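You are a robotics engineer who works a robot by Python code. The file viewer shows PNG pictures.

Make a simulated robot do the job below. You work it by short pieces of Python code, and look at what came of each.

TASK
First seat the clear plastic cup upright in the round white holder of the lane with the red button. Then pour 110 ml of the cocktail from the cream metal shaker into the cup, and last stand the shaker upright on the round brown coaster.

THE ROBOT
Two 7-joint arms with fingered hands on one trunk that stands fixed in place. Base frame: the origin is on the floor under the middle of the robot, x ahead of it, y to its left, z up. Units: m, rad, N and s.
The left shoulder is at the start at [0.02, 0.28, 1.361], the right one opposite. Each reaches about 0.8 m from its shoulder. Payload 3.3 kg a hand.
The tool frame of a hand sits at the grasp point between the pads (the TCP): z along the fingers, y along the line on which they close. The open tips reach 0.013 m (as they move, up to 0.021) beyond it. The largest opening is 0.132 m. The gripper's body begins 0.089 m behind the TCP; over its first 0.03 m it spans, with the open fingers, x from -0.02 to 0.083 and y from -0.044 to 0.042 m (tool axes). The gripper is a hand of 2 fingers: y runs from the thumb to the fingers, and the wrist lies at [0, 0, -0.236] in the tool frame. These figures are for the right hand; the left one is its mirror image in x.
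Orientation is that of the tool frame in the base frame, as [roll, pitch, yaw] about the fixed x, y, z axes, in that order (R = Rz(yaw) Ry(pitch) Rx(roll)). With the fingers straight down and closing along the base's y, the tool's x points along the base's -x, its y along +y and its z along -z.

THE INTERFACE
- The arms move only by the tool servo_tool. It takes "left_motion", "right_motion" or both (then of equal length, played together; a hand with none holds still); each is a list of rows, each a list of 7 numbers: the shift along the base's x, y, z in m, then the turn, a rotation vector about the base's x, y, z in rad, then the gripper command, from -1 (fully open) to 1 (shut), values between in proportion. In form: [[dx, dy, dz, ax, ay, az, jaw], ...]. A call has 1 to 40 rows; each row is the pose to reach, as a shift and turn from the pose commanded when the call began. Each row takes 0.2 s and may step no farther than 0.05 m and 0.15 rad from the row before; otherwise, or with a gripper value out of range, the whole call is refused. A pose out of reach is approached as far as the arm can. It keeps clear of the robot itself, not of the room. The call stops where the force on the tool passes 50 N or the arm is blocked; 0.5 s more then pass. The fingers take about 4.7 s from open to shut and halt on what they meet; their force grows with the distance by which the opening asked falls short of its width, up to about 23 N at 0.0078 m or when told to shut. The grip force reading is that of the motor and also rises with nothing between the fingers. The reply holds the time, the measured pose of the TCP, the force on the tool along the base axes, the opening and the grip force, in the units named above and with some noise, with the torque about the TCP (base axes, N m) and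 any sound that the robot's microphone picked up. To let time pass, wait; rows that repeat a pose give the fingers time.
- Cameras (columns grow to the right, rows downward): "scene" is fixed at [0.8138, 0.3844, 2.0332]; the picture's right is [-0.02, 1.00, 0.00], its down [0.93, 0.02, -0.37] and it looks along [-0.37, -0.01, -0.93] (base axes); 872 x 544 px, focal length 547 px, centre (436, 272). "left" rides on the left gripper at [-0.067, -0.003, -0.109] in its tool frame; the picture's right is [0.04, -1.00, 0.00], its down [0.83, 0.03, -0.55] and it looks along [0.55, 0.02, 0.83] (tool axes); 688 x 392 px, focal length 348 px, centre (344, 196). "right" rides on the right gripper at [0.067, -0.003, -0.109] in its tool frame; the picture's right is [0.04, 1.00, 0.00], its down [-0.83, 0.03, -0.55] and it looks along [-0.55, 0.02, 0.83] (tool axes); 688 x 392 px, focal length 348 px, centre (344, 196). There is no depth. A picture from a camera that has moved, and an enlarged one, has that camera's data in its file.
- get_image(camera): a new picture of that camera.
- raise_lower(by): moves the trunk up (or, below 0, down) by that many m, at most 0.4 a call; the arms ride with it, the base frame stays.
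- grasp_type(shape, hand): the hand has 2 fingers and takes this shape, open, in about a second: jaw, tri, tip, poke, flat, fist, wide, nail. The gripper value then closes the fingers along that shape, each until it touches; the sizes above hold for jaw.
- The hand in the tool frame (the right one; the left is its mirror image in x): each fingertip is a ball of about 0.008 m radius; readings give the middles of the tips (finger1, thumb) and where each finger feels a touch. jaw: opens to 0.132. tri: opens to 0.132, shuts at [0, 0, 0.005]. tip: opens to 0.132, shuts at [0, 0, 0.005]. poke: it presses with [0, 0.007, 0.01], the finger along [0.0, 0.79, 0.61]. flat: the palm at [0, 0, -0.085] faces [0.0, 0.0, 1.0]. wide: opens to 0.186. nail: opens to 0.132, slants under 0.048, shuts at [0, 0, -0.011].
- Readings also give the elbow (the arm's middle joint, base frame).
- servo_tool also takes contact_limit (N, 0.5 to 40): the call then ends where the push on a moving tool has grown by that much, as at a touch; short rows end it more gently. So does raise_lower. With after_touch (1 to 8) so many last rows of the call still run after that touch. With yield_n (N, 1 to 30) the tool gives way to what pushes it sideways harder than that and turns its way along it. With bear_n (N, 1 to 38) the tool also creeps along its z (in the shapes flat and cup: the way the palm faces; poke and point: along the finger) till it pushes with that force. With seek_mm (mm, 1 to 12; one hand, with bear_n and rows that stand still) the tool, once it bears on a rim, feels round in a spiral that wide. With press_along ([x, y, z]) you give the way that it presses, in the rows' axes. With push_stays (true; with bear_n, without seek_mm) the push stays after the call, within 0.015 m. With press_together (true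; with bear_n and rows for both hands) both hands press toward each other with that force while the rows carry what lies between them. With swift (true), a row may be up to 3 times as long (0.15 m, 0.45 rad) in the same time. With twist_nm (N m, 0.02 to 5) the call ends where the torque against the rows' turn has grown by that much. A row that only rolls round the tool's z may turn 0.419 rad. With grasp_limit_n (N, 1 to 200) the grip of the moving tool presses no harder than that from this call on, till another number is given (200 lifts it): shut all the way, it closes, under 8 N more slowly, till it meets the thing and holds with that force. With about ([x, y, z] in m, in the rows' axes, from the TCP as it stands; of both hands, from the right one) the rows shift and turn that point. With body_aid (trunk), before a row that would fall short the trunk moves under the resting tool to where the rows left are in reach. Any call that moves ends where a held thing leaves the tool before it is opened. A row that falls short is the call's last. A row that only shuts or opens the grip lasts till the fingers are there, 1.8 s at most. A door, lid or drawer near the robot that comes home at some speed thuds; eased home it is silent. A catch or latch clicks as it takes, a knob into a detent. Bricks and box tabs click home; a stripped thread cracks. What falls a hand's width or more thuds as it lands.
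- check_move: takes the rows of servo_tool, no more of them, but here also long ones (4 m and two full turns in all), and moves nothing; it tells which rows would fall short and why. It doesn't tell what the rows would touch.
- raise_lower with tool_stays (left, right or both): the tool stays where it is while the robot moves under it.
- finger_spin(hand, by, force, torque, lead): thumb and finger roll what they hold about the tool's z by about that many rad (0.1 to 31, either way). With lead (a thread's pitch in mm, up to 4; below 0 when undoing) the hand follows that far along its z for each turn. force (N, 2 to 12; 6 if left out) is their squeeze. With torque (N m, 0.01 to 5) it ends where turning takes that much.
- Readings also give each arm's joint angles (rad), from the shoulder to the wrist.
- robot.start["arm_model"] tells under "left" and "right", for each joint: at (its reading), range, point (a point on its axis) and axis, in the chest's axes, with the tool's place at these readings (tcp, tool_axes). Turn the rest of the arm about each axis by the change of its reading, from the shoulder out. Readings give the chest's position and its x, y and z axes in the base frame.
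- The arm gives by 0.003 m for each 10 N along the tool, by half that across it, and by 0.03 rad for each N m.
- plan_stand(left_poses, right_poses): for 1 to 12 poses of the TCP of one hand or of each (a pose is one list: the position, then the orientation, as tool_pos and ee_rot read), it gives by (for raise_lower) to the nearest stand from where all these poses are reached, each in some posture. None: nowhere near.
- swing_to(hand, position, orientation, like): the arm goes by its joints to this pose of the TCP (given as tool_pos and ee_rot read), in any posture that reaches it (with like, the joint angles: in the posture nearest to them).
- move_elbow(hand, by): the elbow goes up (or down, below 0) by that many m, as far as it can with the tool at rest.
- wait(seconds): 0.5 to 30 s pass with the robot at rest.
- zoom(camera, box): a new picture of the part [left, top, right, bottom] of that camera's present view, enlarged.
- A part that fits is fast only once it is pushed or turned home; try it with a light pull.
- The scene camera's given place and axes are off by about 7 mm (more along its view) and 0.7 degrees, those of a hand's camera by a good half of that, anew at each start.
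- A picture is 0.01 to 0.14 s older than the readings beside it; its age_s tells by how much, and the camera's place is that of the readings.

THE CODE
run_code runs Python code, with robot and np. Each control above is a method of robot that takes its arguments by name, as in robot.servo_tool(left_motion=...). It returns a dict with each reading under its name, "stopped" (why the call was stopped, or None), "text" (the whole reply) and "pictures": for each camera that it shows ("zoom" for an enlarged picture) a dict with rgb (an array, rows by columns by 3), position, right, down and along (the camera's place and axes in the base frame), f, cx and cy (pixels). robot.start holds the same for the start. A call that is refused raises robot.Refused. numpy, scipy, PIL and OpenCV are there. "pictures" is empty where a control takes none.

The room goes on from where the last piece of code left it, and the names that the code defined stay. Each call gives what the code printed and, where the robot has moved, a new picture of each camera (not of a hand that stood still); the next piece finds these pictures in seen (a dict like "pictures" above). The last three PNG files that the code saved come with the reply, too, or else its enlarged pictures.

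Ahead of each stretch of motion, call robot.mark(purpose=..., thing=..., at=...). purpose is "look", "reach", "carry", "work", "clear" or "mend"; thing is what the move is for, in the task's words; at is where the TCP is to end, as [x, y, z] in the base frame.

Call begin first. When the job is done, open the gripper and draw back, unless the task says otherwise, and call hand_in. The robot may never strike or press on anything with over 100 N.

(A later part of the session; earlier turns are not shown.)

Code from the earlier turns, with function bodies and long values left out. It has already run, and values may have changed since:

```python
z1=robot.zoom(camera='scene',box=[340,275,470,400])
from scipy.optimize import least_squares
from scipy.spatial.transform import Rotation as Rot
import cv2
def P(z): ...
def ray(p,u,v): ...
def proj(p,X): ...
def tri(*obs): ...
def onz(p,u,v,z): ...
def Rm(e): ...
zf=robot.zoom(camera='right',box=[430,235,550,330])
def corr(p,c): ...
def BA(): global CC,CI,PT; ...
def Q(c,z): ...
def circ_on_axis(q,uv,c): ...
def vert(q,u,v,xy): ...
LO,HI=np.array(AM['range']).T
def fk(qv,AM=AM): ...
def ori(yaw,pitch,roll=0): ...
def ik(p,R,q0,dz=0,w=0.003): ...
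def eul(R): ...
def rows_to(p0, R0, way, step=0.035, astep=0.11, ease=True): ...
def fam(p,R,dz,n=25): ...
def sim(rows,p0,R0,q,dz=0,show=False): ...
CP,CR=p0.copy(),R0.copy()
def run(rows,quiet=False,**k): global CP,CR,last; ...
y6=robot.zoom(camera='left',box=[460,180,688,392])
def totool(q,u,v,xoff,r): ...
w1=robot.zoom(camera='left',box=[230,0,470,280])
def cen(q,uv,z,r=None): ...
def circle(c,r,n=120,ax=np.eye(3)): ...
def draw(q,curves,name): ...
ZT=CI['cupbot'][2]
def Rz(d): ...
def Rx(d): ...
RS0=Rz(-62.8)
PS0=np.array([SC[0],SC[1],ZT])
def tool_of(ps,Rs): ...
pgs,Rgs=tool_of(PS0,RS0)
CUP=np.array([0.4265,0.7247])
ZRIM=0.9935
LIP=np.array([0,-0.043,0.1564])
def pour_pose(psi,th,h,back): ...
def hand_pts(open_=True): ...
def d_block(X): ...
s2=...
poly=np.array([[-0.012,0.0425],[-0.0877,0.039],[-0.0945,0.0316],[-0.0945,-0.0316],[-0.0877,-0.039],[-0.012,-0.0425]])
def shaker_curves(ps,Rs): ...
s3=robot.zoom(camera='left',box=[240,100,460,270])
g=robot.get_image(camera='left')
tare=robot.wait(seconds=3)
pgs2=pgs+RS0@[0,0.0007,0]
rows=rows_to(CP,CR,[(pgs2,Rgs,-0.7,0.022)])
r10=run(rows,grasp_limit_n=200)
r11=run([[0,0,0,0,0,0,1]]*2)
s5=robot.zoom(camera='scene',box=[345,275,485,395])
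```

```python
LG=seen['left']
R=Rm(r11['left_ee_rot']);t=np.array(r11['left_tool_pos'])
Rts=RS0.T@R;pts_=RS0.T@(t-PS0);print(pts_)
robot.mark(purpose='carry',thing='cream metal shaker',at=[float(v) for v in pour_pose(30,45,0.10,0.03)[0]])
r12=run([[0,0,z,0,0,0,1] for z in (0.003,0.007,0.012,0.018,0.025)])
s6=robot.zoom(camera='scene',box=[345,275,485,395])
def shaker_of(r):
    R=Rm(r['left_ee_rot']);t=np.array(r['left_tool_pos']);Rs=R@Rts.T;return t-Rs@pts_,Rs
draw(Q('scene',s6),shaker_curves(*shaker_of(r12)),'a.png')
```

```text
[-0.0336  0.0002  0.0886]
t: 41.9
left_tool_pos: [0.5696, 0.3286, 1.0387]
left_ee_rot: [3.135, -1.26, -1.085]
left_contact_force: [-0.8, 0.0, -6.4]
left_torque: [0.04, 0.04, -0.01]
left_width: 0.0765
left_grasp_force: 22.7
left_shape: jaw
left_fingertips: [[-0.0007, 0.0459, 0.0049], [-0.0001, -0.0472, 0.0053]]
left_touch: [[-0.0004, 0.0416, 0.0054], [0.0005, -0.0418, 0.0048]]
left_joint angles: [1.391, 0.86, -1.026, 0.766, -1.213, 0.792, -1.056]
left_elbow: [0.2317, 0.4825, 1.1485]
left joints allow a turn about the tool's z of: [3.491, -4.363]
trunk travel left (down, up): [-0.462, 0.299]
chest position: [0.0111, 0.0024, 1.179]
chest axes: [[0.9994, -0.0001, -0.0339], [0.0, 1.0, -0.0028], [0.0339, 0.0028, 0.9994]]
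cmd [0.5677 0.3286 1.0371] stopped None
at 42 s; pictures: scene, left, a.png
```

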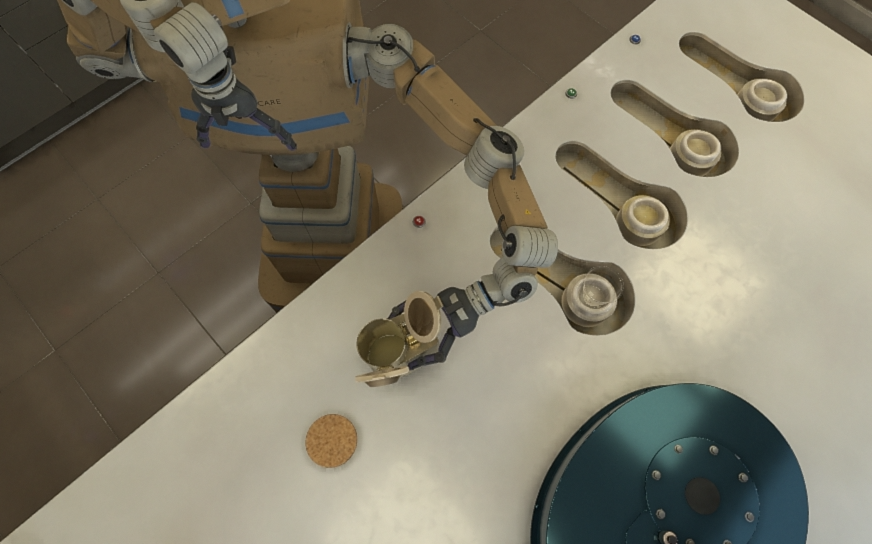

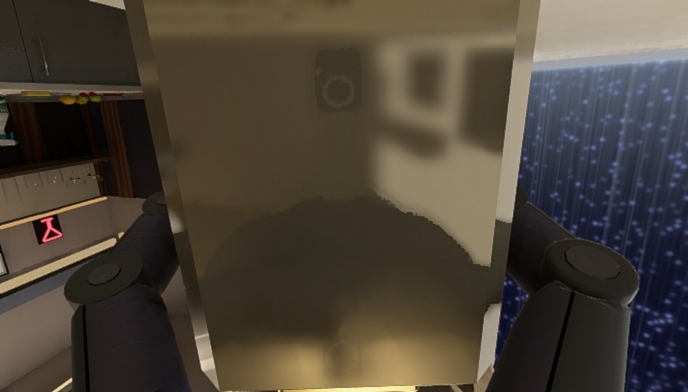

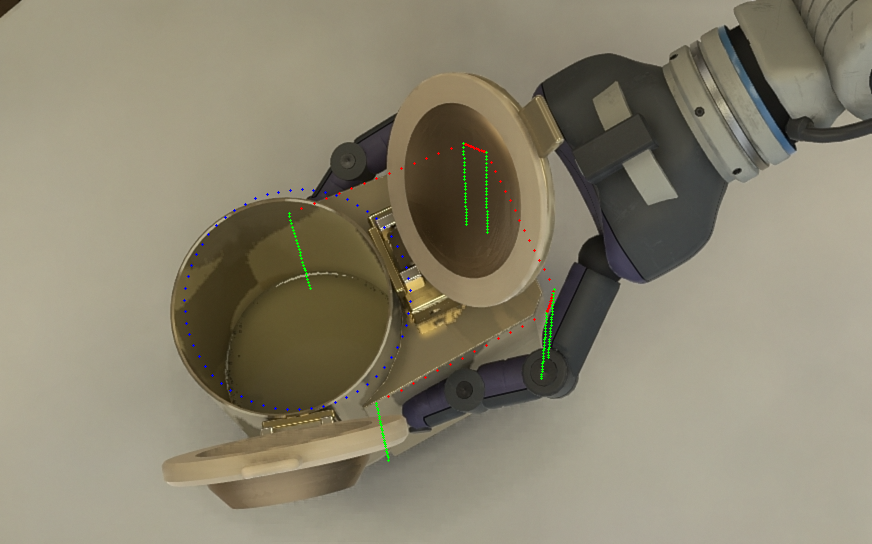

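```python
def edges_lr(p,rowsv=(5,20,40,55)):
    g=cv2.GaussianBlur(p['rgb'].astype(np.float32).mean(2),(0,0),0.8);out=[]
    for v in rowsv:
        gr=np.abs(np.gradient(g[v]));l=100+np.argmax(gr[100:150]);r=515+np.argmax(gr[515:570]);out.append((l,r))
    return out
print(edges_lr(LG),edges_lr(seen['left']))
LA=seen['left']
rw=robot.wait(seconds=3);print(rw['left_mean force'],rw['left_torque'],rw['left_fingertips'])
LB=robot.get_image(camera='left')['pictures']['left'];print(edges_lr(LB))
s7=robot.zoom(camera='scene',box=[345,275,485,395])
def Ry(d): return Rot.from_euler('y',d,degrees=True).as_matrix()
PIV=pts_+0.005*Rts[:,2]
def shaker_of(r,nod=0):
    R=Rm(r['left_ee_rot']);t=np.array(r['left_tool_pos']);Rs=R@Rts.T;ps=t-Rs@pts_
    return ps+Rs@(PIV-Ry(nod)@PIV),Rs@Ry(nod)
TAB1=RS0.T@(tri((Q('scene',z1),609,122),(Q('left',y6),651,344))[0]-PS0)
TAB2=RS0.T@(tri((Q('scene',z1),349,441),(Q('right',zf),385,369))[0]-PS0)
print(TAB1,TAB2,proj(Q('scene',s5),PS0+RS0@TAB1),proj(Q('scene',s5),PS0+RS0@TAB2))
for nod in (0,2,3,4,5):
    ps,Rs=shaker_of(rw,nod);print(nod,proj(Q('scene',s7),ps+Rs@TAB1),proj(Q('scene',s7),ps+Rs@TAB2))
draw(Q('scene',s7),shaker_curves(*shaker_of(rw,4)),'a.png')
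```

```text
[(np.int64(133), np.int64(532)), (np.int64(136), np.int64(531)), (np.int64(140), np.int64(529)), (np.int64(138), np.int64(527))] [(np.int64(124), np.int64(540)), (np.int64(146), np.int64(538)), (np.int64(131), np.int64(535)), (np.int64(134), np.int64(533))]
[0.06, -0.05, -6.17] [0.05, 0.04, -0.01] [[-0.0007, 0.0459, 0.0049], [-0.0001, -0.0472, 0.0053]]
[(np.int64(123), np.int64(540)), (np.int64(145), np.int64(538)), (np.int64(131), np.int64(535)), (np.int64(134), np.int64(533))]
[-0.1168  0.001   0.2377] [0.022  0.0748 0.2606] [570.0092 127.0026] [300.9601 458.9755]
0 [579.7926 108.6439] [304.0237 447.8901]
2 [566.7292 112.0646] [287.7985 456.7602]
3 [560.056  113.8905] [279.7866 461.1993]
4 [553.2918 115.793 ] [271.847  465.6383]
5 [546.439  117.7718] [263.9835 470.075 ]
at 45 s; pictures: scene, a.png
```

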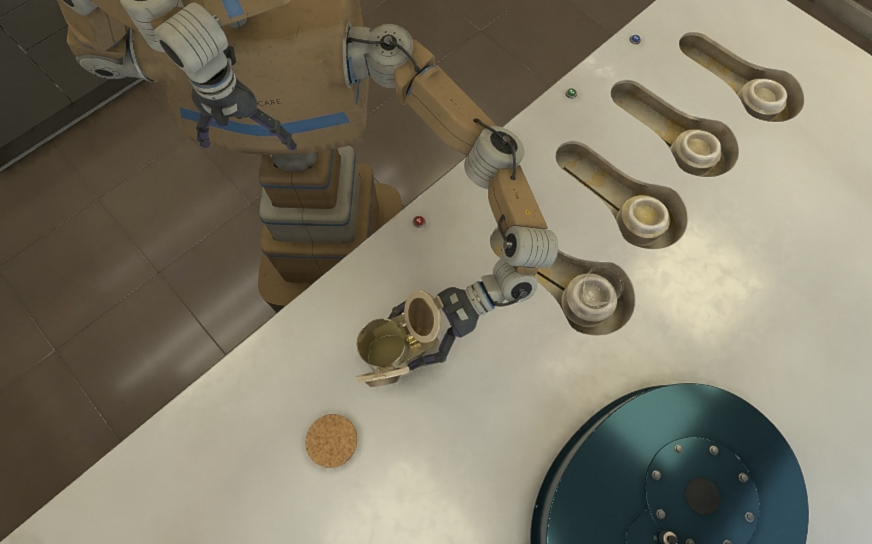

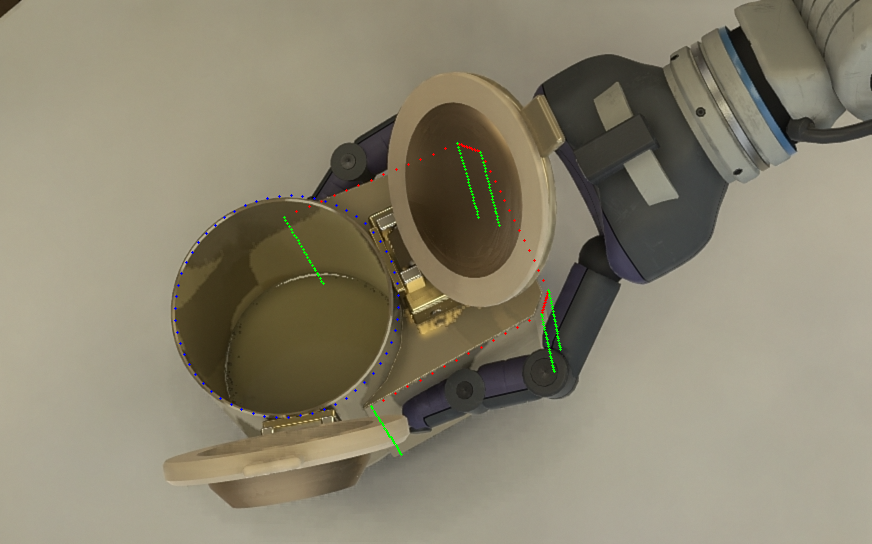

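```python
NOD=4.0
def vol(th,r=0.0415,H=0.153):
    y=np.linspace(-r,r,2001);h=np.clip(H-(y+r)*np.tan(np.radians(th)),0,H);return np.trapezoid(2*np.sqrt(r*r-y*y)*h,y)*1e6
print([(t,round(vol(t))) for t in range(66,88,1)])
def nodded(X,nod): return (np.asarray(X)-PIV)@Ry(nod).T+PIV
def pour_pose(psi,th,h,back,side=0):
    Rs=Rz(psi)@Rx(th);L=np.array([CUP[0],CUP[1],ZRIM+h])+Rz(psi)@[side,back,0]
    return tool_of(L-Rs@nodded(LIP,NOD),Rs)
lidax=np.stack([np.array([-0.69,0,0.72]),np.array([0,1,0]),np.array([0.72,0,0.69])],1)
SP=np.concatenate([circle([0,0,z],0.044,36) for z in np.linspace(0,0.1564,17)]+[np.linspace(list(p)+[0],list(p)+[0.1214],13) for p in poly]+[circle([-0.078,0,0.2],0.052,36,lidax)])
HP=np.concatenate([hand_pts(False),[[x,y,z] for x in (-0.075,0.015) for y in (-0.035,0.035) for z in (-0.1,-0.13)],circle([0,0,-0.19],0.04,12),circle([0,0,-0.236],0.045,12)])
def d_cup(X):
    a=np.maximum(np.linalg.norm(X[:,:2]-CUP,axis=1)-0.0415,0);b=np.maximum(X[:,2]-ZRIM,0);return np.hypot(a,b).min()
def clear(rows):
    for r in rows:
        R=Rot.from_rotvec(r[3:6]).as_matrix()@CR;t=CP+r[:3];Rs=R@Rts.T;ps=t-Rs@pts_
        X=ps+nodded(SP,NOD)@Rs.T;Y=t+HP@R.T
        print(t.round(3),'tilt %.1f cup %.3f %.3f table %.3f %.3f'%(np.degrees(np.arccos(Rs[2,2])),d_cup(X),d_cup(Y)-0.013,X[:,2].min()-ZT,Y[:,2].min()-0.013-ZT))
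from scipy.ndimage import gaussian_filter1d
def smooth(rows,s=1.0,pad=2):
    A=np.array(rows);z=np.zeros((1,7));z[0,6]=A[0,6]
    A=np.concatenate([np.repeat(z,pad,0),A,np.repeat(A[-1:],pad,0)])
    B=gaussian_filter1d(A,s,axis=0,mode='nearest',truncate=pad/s);B[:,6]=A[:,6];B[-1]=A[-1]
    return [[float(v) for v in r] for r in B[1:]]
PSI=30
way=[tool_of(np.array([0.575,0.33,1.01]),Rz(-57))+(1,0.025),tool_of(np.array([0.50,0.58,1.035]),Rz(-8))+(1,),pour_pose(PSI-4,12,0.195,0.025)+(1,),pour_pose(PSI,45,0.115,0.03)+(1,),pour_pose(PSI,66,0.045,0.022)+(1,)]
rows=smooth(rows_to(CP,CR,way,step=0.03,astep=0.1,ease=False),1.3,3)
print(len(rows));clear(rows)
print(robot.check_move(left_motion=rows[:40])['text'])
rr=rows_to(CP,CR,way+[pour_pose(PSI,86,0.02,0.02)+(1,)],step=0.045,astep=0.14,ease=False);print(robot.check_move(left_motion=rr)['text'])
```

```text
[(66, 332), (67, 314), (68, 295), (69, 277), (70, 259), (71, 241), (72, 224), (73, 206), (74, 189), (75, 173), (76, 157), (77, 141), (78, 126), (79, 111), (80, 97), (81, 83), (82, 70), (83, 57), (84, 46), (85, 35), (86, 25), (87, 17)]
34
[0.567 0.33  1.04 ] tilt 0.2 cup 0.308 0.149 table 0.022 0.062
[0.566 0.334 1.048] tilt 0.2 cup 0.304 0.150 table 0.030 0.070
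[0.563 0.341 1.061] tilt 0.1 cup 0.295 0.152 table 0.043 0.083
[0.559 0.353 1.077] tilt 0.1 cup 0.282 0.156 table 0.059 0.099
[0.552 0.369 1.091] tilt 0.0 cup 0.264 0.160 table 0.073 0.113
[0.544 0.39  1.1  ] tilt 0.0 cup 0.241 0.161 table 0.082 0.122
[0.535 0.414 1.104] tilt 0.0 cup 0.215 0.151 table 0.086 0.127
[0.524 0.44  1.108] tilt 0.0 cup 0.189 0.136 table 0.090 0.130
[0.514 0.466 1.11 ] tilt 0.0 cup 0.164 0.125 table 0.092 0.133
[0.504 0.492 1.113] tilt 0.0 cup 0.139 0.118 table 0.095 0.136
[0.493 0.518 1.116] tilt 0.0 cup 0.116 0.110 table 0.098 0.138
[0.483 0.543 1.119] tilt 0.1 cup 0.095 0.105 table 0.101 0.141
[0.472 0.569 1.121] tilt 0.4 cup 0.077 0.103 table 0.103 0.144
[0.46  0.595 1.124] tilt 1.2 cup 0.064 0.104 table 0.105 0.146
[0.446 0.62  1.125] tilt 2.4 cup 0.052 0.108 table 0.106 0.147
[0.432 0.646 1.127] tilt 3.8 cup 0.045 0.114 table 0.107 0.148
[0.418 0.671 1.128] tilt 5.4 cup 0.044 0.123 table 0.107 0.149
[0.404 0.697 1.129] tilt 6.9 cup 0.040 0.120 table 0.108 0.149
[0.39  0.722 1.13 ] tilt 8.6 cup 0.040 0.115 table 0.108 0.149
[0.376 0.745 1.131] tilt 10.5 cup 0.039 0.114 table 0.108 0.149
[0.365 0.765 1.13 ] tilt 13.1 cup 0.038 0.111 table 0.106 0.146
[0.357 0.777 1.127] tilt 16.9 cup 0.039 0.104 table 0.102 0.141
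[0.352 0.784 1.121] tilt 21.7 cup 0.047 0.095 table 0.096 0.134
[0.349 0.788 1.115] tilt 27.1 cup 0.057 0.086 table 0.089 0.126
[0.346 0.791 1.108] tilt 32.6 cup 0.065 0.076 table 0.083 0.118
[0.344 0.794 1.101] tilt 38.1 cup 0.069 0.068 table 0.077 0.110
[0.342 0.796 1.093] tilt 43.7 cup 0.069 0.059 table 0.072 0.102
[0.341 0.796 1.083] tilt 49.2 cup 0.065 0.051 table 0.066 0.093
[0.342 0.795 1.073] tilt 54.7 cup 0.057 0.043 table 0.060 0.084
[0.342 0.794 1.064] tilt 59.6 cup 0.047 0.038 table 0.055 0.075
[0.343 0.793 1.057] tilt 63.3 cup 0.039 0.035 table 0.052 0.069
[0.343 0.792 1.053] tilt 65.2 cup 0.034 0.034 table 0.050 0.066
[0.343 0.792 1.052] tilt 65.9 cup 0.033 0.034 table 0.050 0.065
[0.343 0.792 1.051] tilt 66.0 cup 0.032 0.034 table 0.050 0.065
every row is in reach
left fingertips at the last pose, as now bent (base frame): [[0.357, 0.779, 1.01], [0.337, 0.811, 1.095]]
every row is in reach
left fingertips at the last pose, as now bent (base frame): [[0.355, 0.782, 1.007], [0.351, 0.788, 1.1]]
at 45 s; pictures: scene
```

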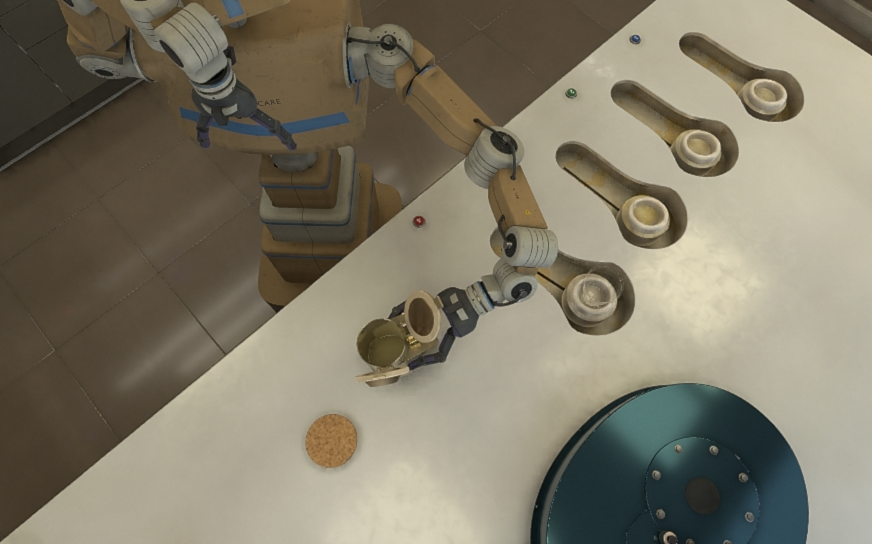

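```python
way=way[:3]+[pour_pose(PSI,50,0.102,0.028)+(1,)]
rows=smooth(rows_to(CP,CR,way,step=0.03,astep=0.1,ease=False),1.3,3)
robot.mark(purpose='carry',thing='cream metal shaker',at=[float(v) for v in way[-1][0]])
r13=run(rows)
s8=robot.zoom(camera='scene',box=[545,190,725,340])
draw(Q('scene',s8),shaker_curves(*shaker_of(r13,NOD))+[(circle([CUP[0],CUP[1],0.9926],0.0412,60),(255,255,0))],'a.png')
ps,Rs=shaker_of(r13,NOD);print(proj(Q('scene',s8),ps+Rs@TAB1),proj(Q('scene',s8),ps+Rs@TAB2))
```

```text
t: 52.1
left_tool_pos: [0.341, 0.7966, 1.0884]
left_ee_rot: [-1.822, -0.666, -0.643]
left_contact_force: [-0.2, -0.1, -6.5]
left_torque: [-0.1, 0.04, 0.02]
left_width: 0.0772
left_grasp_force: 23.5
left_shape: jaw
left_fingertips: [[0.0, 0.0474, 0.0046], [-0.0001, -0.0472, 0.0053]]
left_touch: [[-0.0004, 0.0432, 0.0056], [0.0004, -0.0414, 0.0055]]
left_joint angles: [-0.407, 0.867, 1.157, 1.831, -0.604, -0.679, -1.335]
left_elbow: [-0.034, 0.5197, 1.026]
left joints allow a turn about the tool's z of: [1.92, -6.283]
trunk travel left (down, up): [-0.462, 0.299]
chest position: [0.0097, 0.0054, 1.18]
chest axes: [[0.9995, -0.0001, -0.0315], [0.0, 1.0, -0.004], [0.0315, 0.004, 0.9995]]
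cmd [0.3402 0.7973 1.0865] stopped None
[287.8251  25.2171] [583.7005 166.9497]
at 52 s; pictures: scene, left, a.png
```

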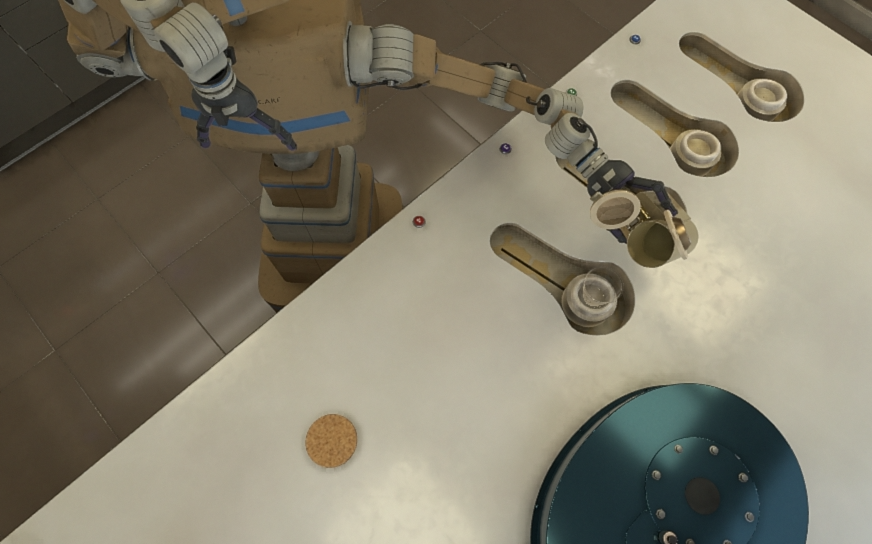

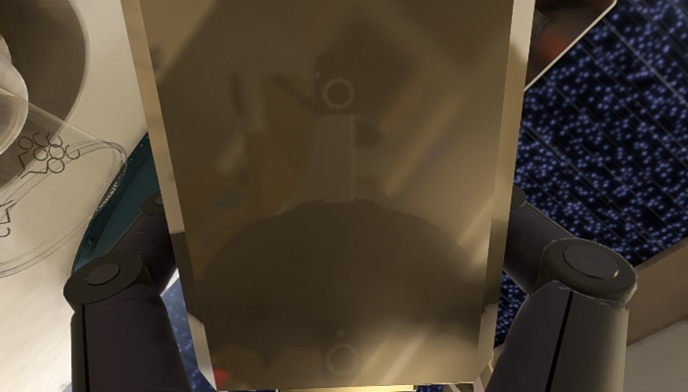

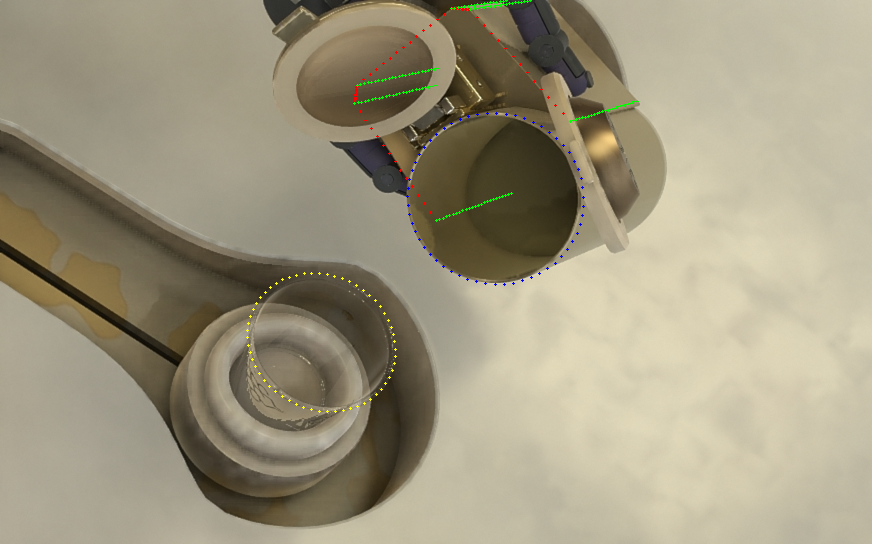

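```python
CHp=np.array(r13['chest position']);CHR=np.array(r13['chest axes']).T
def fkw(q):
    a,b,c=fk(q);return CHp+CHR@a,CHR@b,CHp+c@CHR.T
def ikw(p,R,q0,w=0.003):
    def f(q):
        a,b,_=fkw(q);return np.concatenate([a-p,0.2*Rot.from_matrix(b@R.T).as_rotvec(),w*(q-q0)])
    s=least_squares(f,np.clip(q0,LO+0.031,HI-0.031),bounds=(LO+0.03,HI-0.03));return s.x
q=np.array(r13['left_joint angles']);print(fkw(q)[0],fkw(q)[2][3:6])
for th,h in ((55,.085),(60,.065),(66,.045),(72,.028),(77,.022),(82,.02)):
    q=ikw(*pour_pose(PSI,th,h,0.02),q);print(th,q.round(2),fkw(q)[2][3:6].round(3).tolist())
```

```text
[0.3385 0.7943 1.09  ] [[-0.0345  0.5211  1.0219]
 [ 0.1029  0.621   1.1275]
 [ 0.1722  0.6325  1.1356]]
55 [-0.43  0.84  1.07  1.84 -0.45 -0.69 -1.48] [[-0.039, 0.516, 1.016], [0.111, 0.613, 1.106], [0.18, 0.626, 1.118]]
60 [-0.45  0.81  1.    1.84 -0.31 -0.66 -1.63] [[-0.044, 0.51, 1.01], [0.114, 0.606, 1.085], [0.182, 0.623, 1.099]]
66 [-0.47  0.79  0.93  1.84 -0.16 -0.63 -1.79] [[-0.049, 0.505, 1.006], [0.118, 0.599, 1.063], [0.184, 0.619, 1.08]]
72 [-0.48  0.78  0.85  1.83 -0.02 -0.6  -1.95] [[-0.051, 0.502, 1.003], [0.122, 0.592, 1.045], [0.186, 0.615, 1.064]]
77 [-0.49  0.78  0.81  1.83  0.06 -0.59 -2.05] [[-0.052, 0.502, 1.003], [0.125, 0.587, 1.037], [0.188, 0.612, 1.058]]
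82 [-0.5   0.79  0.78  1.84  0.13 -0.58 -2.15] [[-0.053, 0.503, 1.005], [0.128, 0.584, 1.033], [0.19, 0.609, 1.056]]
at 52 s; pictures: none, as the robot has not moved
```

```python
way=[pour_pose(PSI,60,0.062,0.024)+(1,0.012),pour_pose(PSI,68,0.034,0.02)+(1,0.01)]
rows=rows_to(CP,CR,way,astep=0.04)
robot.mark(purpose='work',thing='cream metal shaker',at=[float(v) for v in pour_pose(PSI,80,0.02,0.018)[0]])
r14=run(rows)
W0=robot.wait(seconds=30);print(W0['left_mean force'],W0['left_torque'])
def status(r):
    ps,Rs=shaker_of(r,NOD);L=ps+Rs@LIP
    print('tilt %.2f'%np.degrees(np.arccos(Rs[2,2])),'lip rel',Rz(PSI).T@(L-[CUP[0],CUP[1],ZRIM]))
status(W0)
s9=robot.zoom(camera='scene',box=[550,215,690,335])
draw(Q('scene',s9),shaker_curves(*shaker_of(W0,NOD))[2:],'a.png')
```

```text
t: 54.5
left_tool_pos: [0.3441, 0.7881, 1.044]
left_ee_rot: [-1.695, -0.369, -0.709]
left_contact_force: [-0.6, 0.3, -6.6]
left_torque: [-0.1, 0.0, -0.02]
left_width: 0.0773
left_grasp_force: 22.9
left_shape: jaw
left_fingertips: [[-0.0004, 0.0484, 0.0054], [0.0002, -0.0455, 0.0054]]
left_touch: [[-0.0004, 0.0428, 0.006], [0.0011, -0.0419, 0.0049]]
left_joint angles: [-0.475, 0.768, 0.902, 1.852, -0.105, -0.621, -1.854]
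left_elbow: [-0.055, 0.4992, 1.005]
left joints allow a turn about the tool's z of: [1.571, -6.283]
trunk travel left (down, up): [-0.462, 0.299]
chest position: [0.0097, 0.0052, 1.18]
chest axes: [[0.9995, -0.0001, -0.0315], [0.0, 1.0, -0.0038], [0.0315, 0.0038, 0.9995]]
cmd [0.3447 0.7895 1.043 ] stopped None
[-0.05, -0.05, -6.16] [-0.08, 0.03, 0.01]
tilt 67.90 lip rel [-0.0012  0.019   0.0355]
at 85 s; pictures: scene, left, a.png
```

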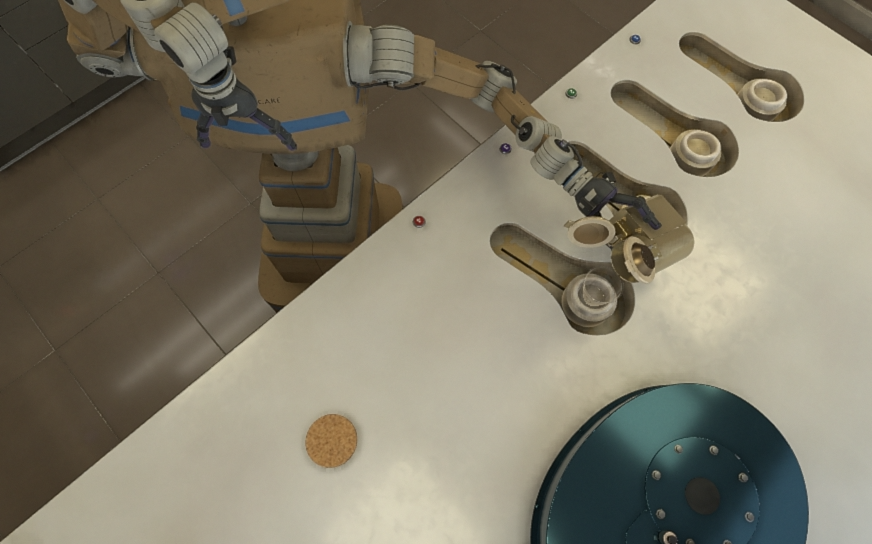

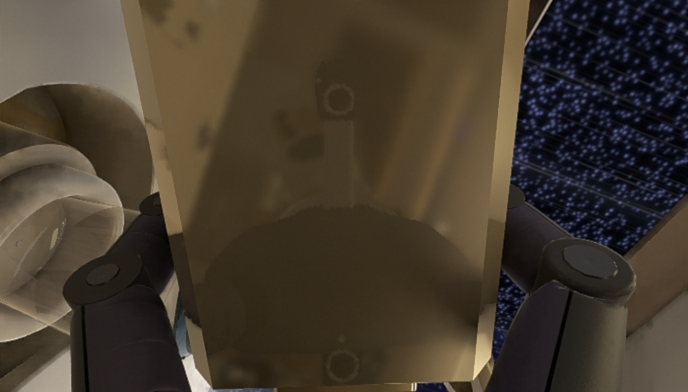

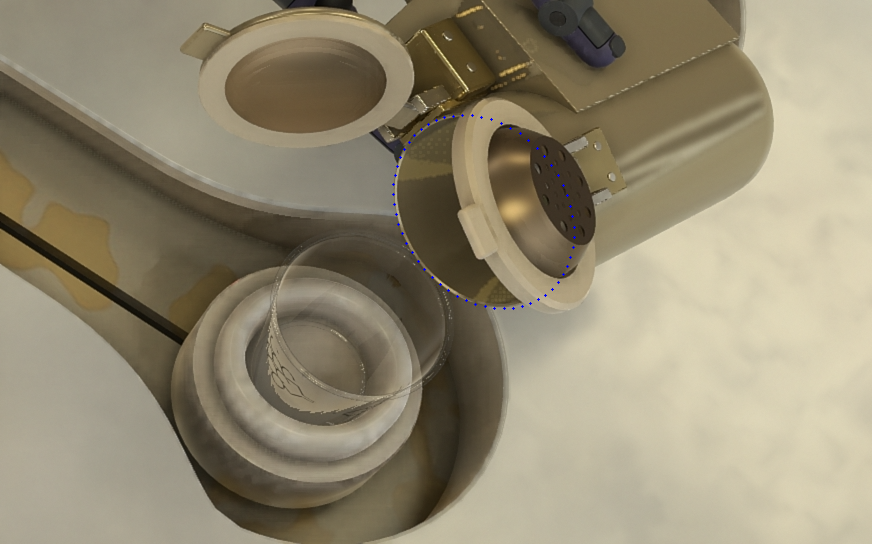

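```python
E0=robot.zoom(camera='scene',box=[555,240,655,330])
def tilt_to(th,h=0.02,back=0.016,dstep=0.7):
    p,R=pour_pose(PSI,th,h,back,0.001)
    r=run(rows_to(CP,CR,[(p,R,1,0.004)],astep=np.radians(dstep)),quiet=True);print(r['stopped'],[l for l in r['text'].split('\n') if 'sound' in l or 'hear' in l]);return r
r15=tilt_to(74,0.022)
w=robot.wait(seconds=1.5);status(w);print(w['left_mean force'])
E1=robot.zoom(camera='scene',box=[555,240,655,330])
```

```text
None []
tilt 73.76 lip rel [-0.0004  0.0153  0.0238]
[0.11, 0.09, -6.01]
at 89 s; pictures: scene, left, 100_zoom.png, 103_zoom.png
```

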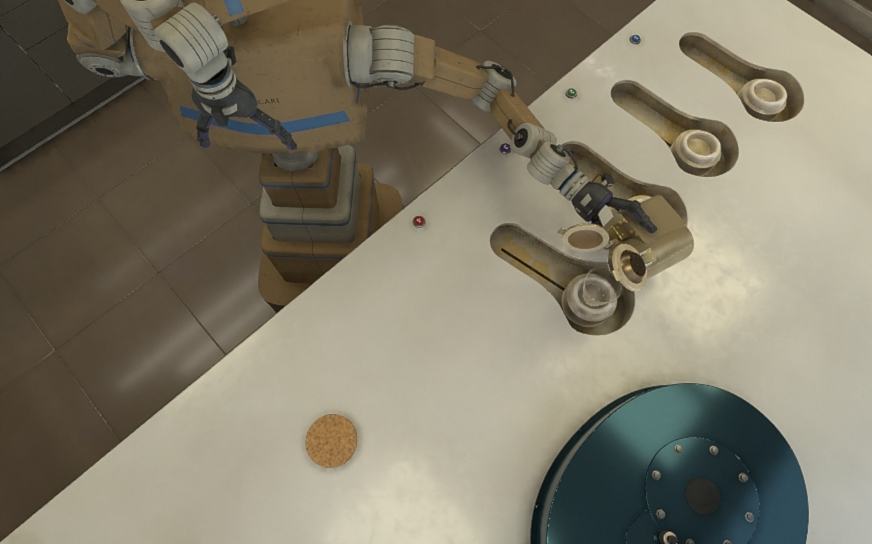

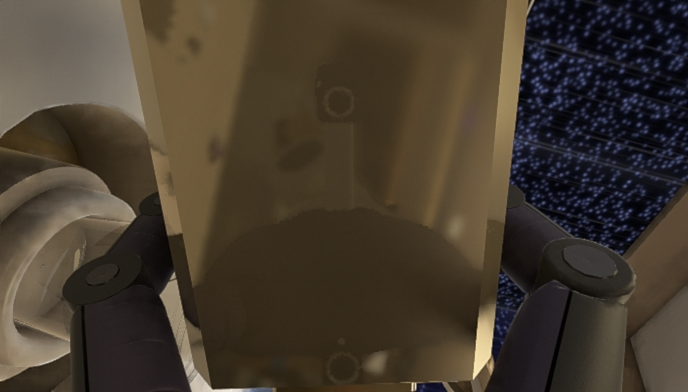

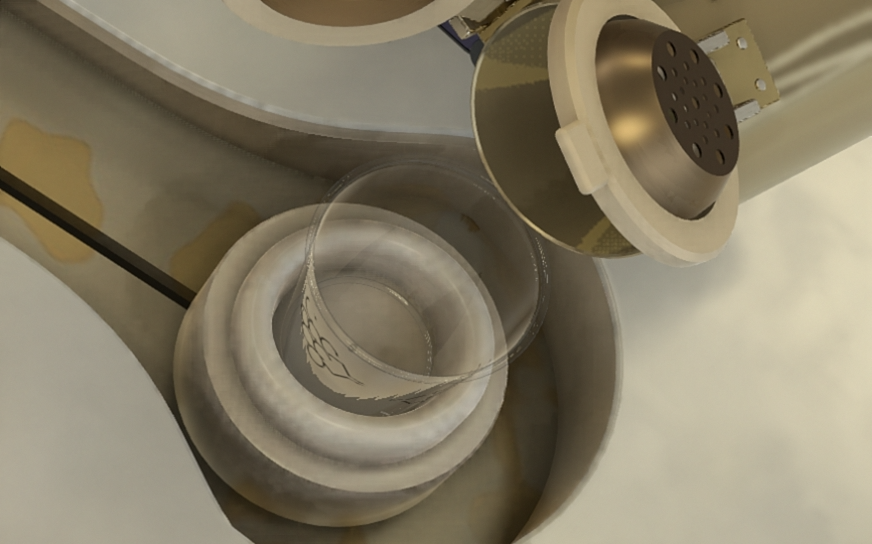

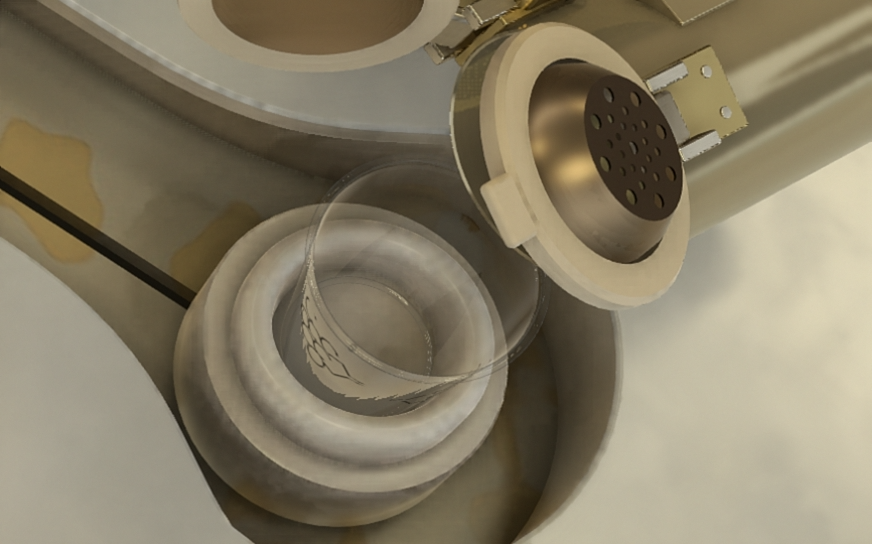

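```python
r16=tilt_to(77.5,0.019,dstep=0.5)
Ea=robot.zoom(camera='scene',box=[555,240,655,330])
w=robot.wait(seconds=3);status(w);print(w['left_mean force'])
E2=robot.zoom(camera='scene',box=[555,240,655,330])
```

```text
None []
tilt 77.28 lip rel [0.0006 0.0161 0.0213]
[0.07, 0.06, -6.12]
at 94 s; pictures: scene, left, 106_zoom.png, 108_zoom.png
```

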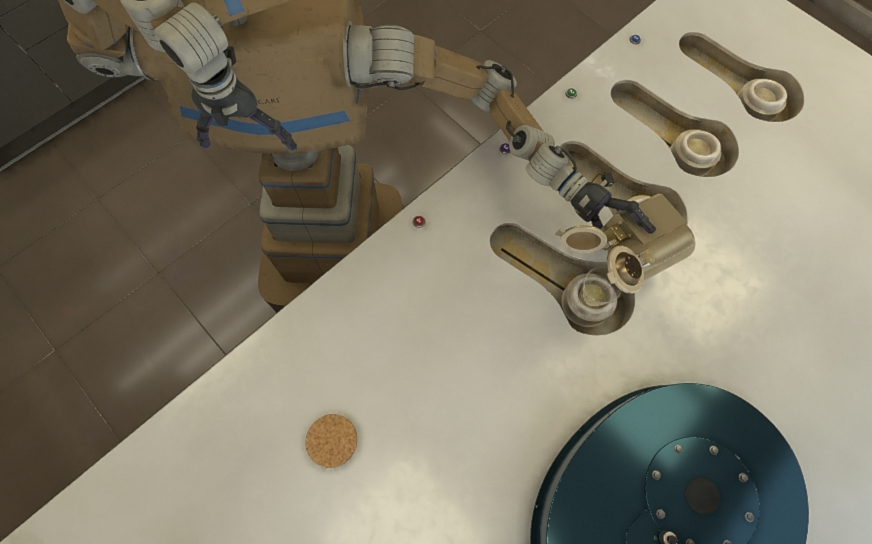

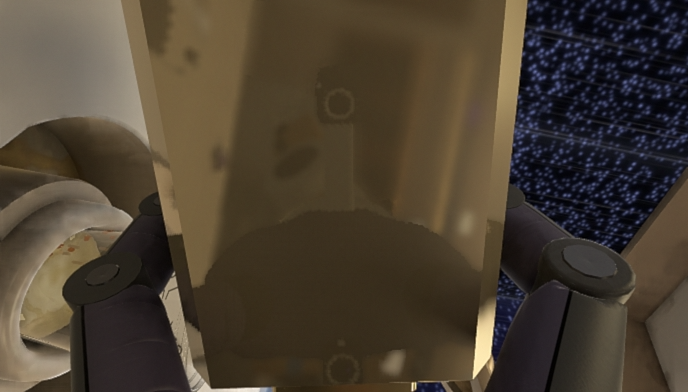

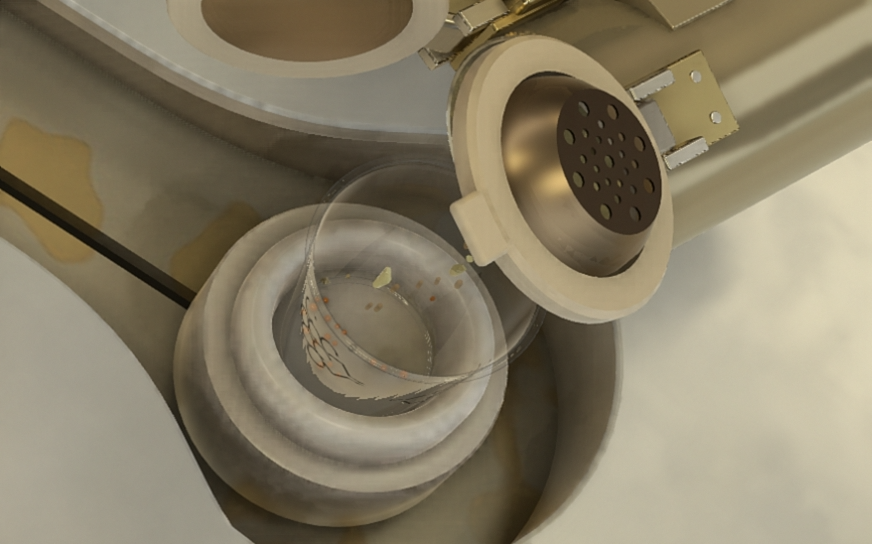

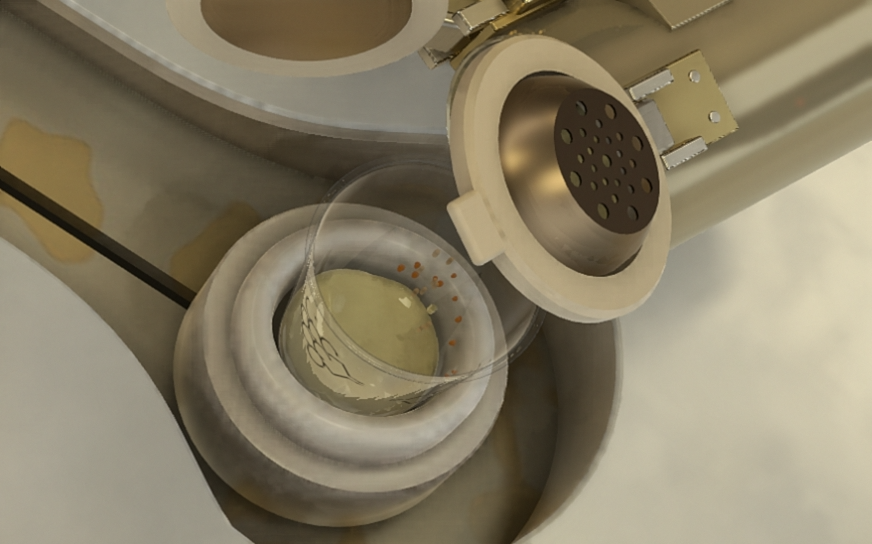

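```python
def sil(q,u,v,c):
    o,d=ray(q,u,v);t=(np.array(c[:2])-o[:2])@d[:2]/(d[:2]@d[:2]);X=o+t*d;return X[2],np.linalg.norm(X[:2]-c[:2])
A=np.array([sil(Q('left',w1),u,v,[0.3983,0.285]) for u,v in [(237,35),(228,130),(215,260),(207,330),(435,30),(452,130),(472,250),(484,325)]]);A[:,0]-=ZT;print(A,np.polyfit(A[:,0],A[:,1],1))
r17=tilt_to(80,0.017,dstep=0.4)
w=robot.wait(seconds=5);status(w);print(w['left_mean force'])
E3=robot.zoom(camera='scene',box=[555,240,655,330])
L3=robot.zoom(camera='left',box=[0,170,200,392])
```

```text
[[-0.0002  0.0281]
 [ 0.0269  0.0311]
 [ 0.0623  0.0351]
 [ 0.0806  0.0374]
 [ 0.0005  0.0277]
 [ 0.0291  0.0311]
 [ 0.0618  0.0349]
 [ 0.0814  0.037 ]] [0.1148 0.0279]
None []
tilt 79.81 lip rel [0.0024 0.016  0.0192]
[-0.06, 0.04, -5.7]
at 105 s; pictures: scene, 112_zoom.png, 113_zoom.png
```

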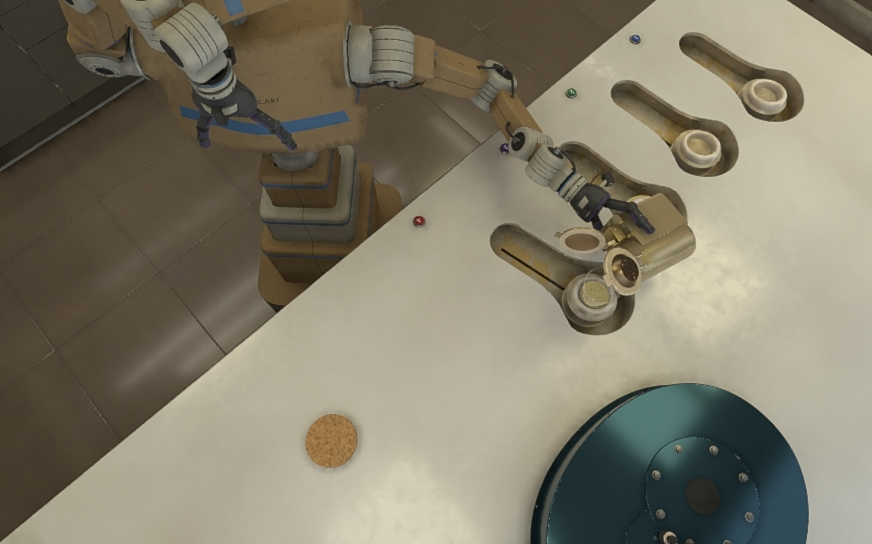

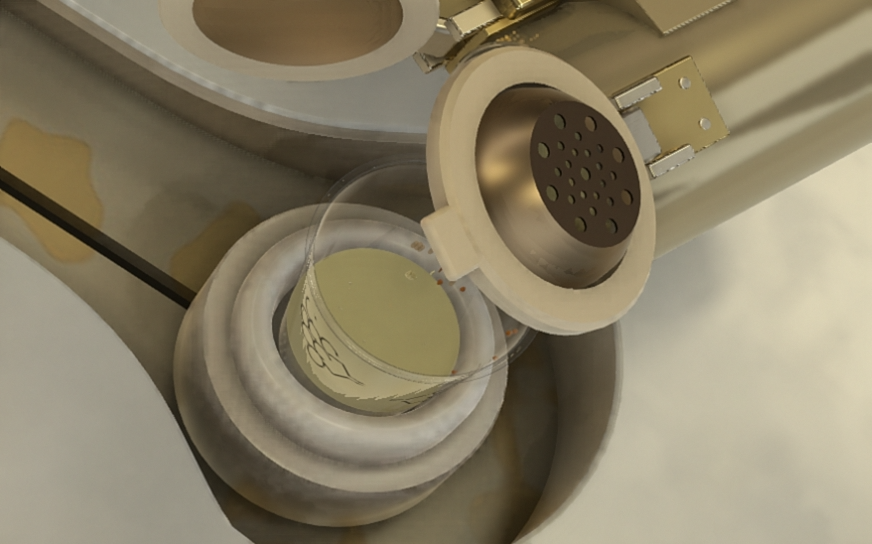

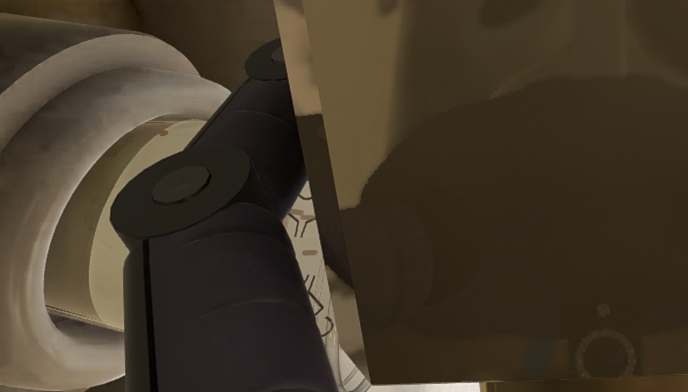

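```python
CC3=CI['rim3'][:2];ZB=CI['rim3'][2]-0.0872
def rin(h): return 0.0279-0.0008+0.115*h
def vcup(h,h0=0.0015): return np.pi/3/0.115*(rin(h)**3-rin(h0)**3)*1e6
def level(q,uv):
    out=[]
    for u,v in uv:
        s=least_squares(lambda x:[np.linalg.norm(onz(q,u,v,ZB+x[0])[:2]-CC3)-rin(x[0])],[0.025]);out.append(s.x[0])
    out=np.array(out);print('h',out,'V',vcup(out).round(1))
level(Q('scene',E3),[(360,248),(430,274),(460,335)])
level(Q('left',L3),[(89,262),(110,193),(100,315)])
level(Q('scene',E2),[(345,269),(415,294),(440,350)])
print([(h,round(vcup(h/1000),1)) for h in range(30,46,2)])
cv=[(circle([CC3[0],CC3[1],ZB+h],rin(h),60),c) for h,c in ((0.0015,(255,0,0)),(0.02,(0,0,255)),(0.0415,(0,160,0)))]+[(circle(CI['rim3'][:3],0.0412,60),(255,255,0))]
draw(Q('scene',E0),cv,'a.png');draw(Q('scene',E3),cv,'b.png');draw(Q('left',L3),cv,'c.png')
```

```text
h [0.0241 0.0237 0.0245] V [58.1 56.9 59.2]
h [0.0166 0.0167 0.0154] V [37.5 38.  34.5]
h [0.0076 0.0075 0.0074] V [14.5 14.4 14.2]
[(30, 74.9), (32, 80.8), (34, 86.8), (36, 92.9), (38, 99.1), (40, 105.4), (42, 111.7), (44, 118.2)]
at 105 s; pictures: a.png, b.png, c.png
```

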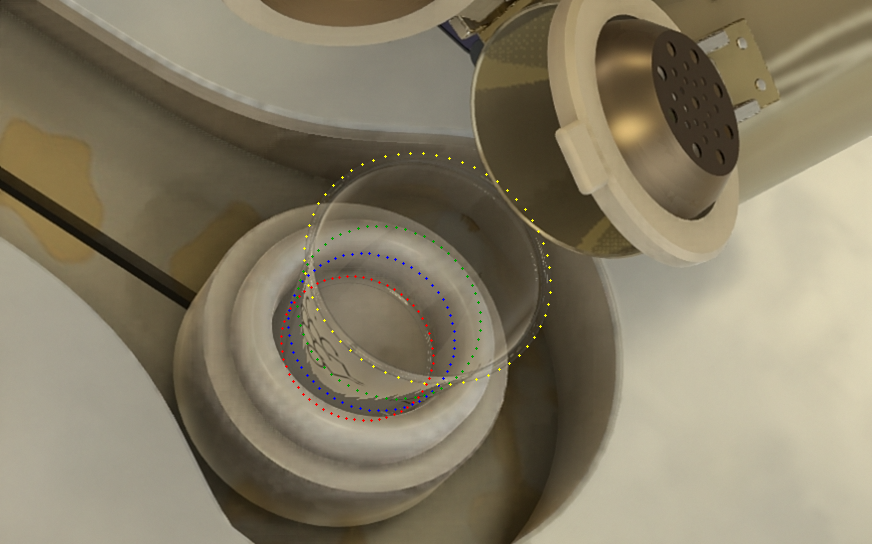

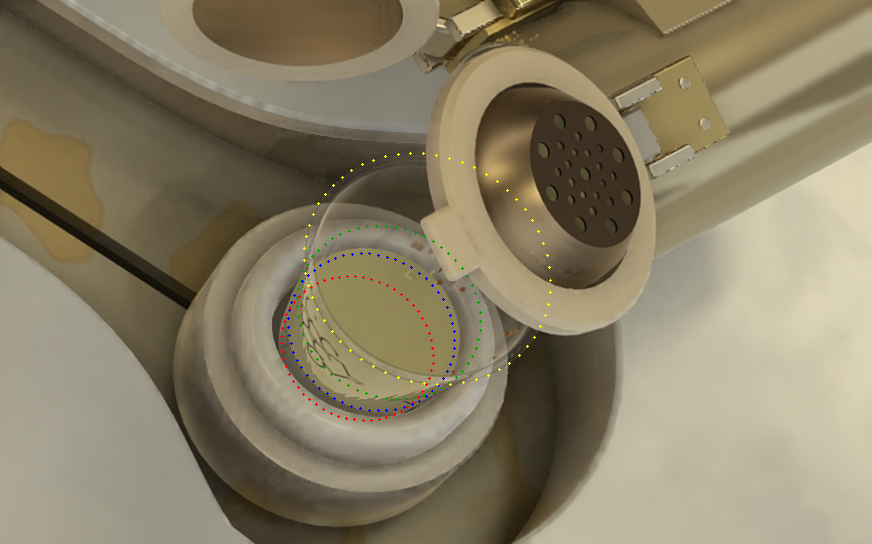

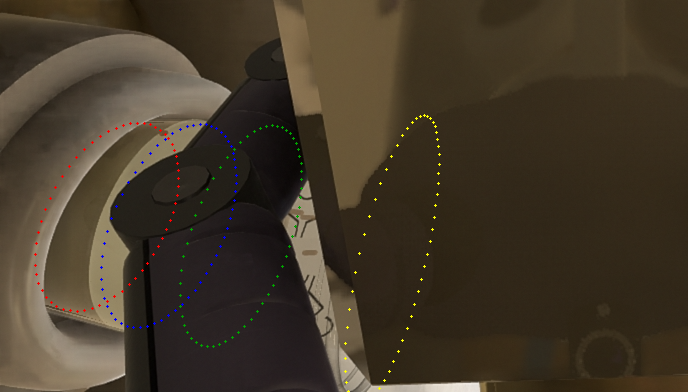

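```python
r18=tilt_to(82.4,0.016,dstep=0.4)
w=robot.wait(seconds=8);status(w);print(w['left_mean force'])
E4a=robot.zoom(camera='scene',box=[555,240,655,330])
W1=robot.wait(seconds=25);status(W1);print(W1['left_mean force'])
E4=robot.zoom(camera='scene',box=[555,240,655,330])
L4=robot.zoom(camera='left',box=[0,170,200,392])
```

```text
None []
tilt 82.29 lip rel [0.0014 0.0151 0.0178]
[0.07, -0.02, -5.23]
tilt 82.29 lip rel [0.0014 0.0151 0.0178]
[-0.01, 0.02, -5.13]
at 144 s; pictures: scene, 117_zoom.png, 119_zoom.png, 120_zoom.png
```

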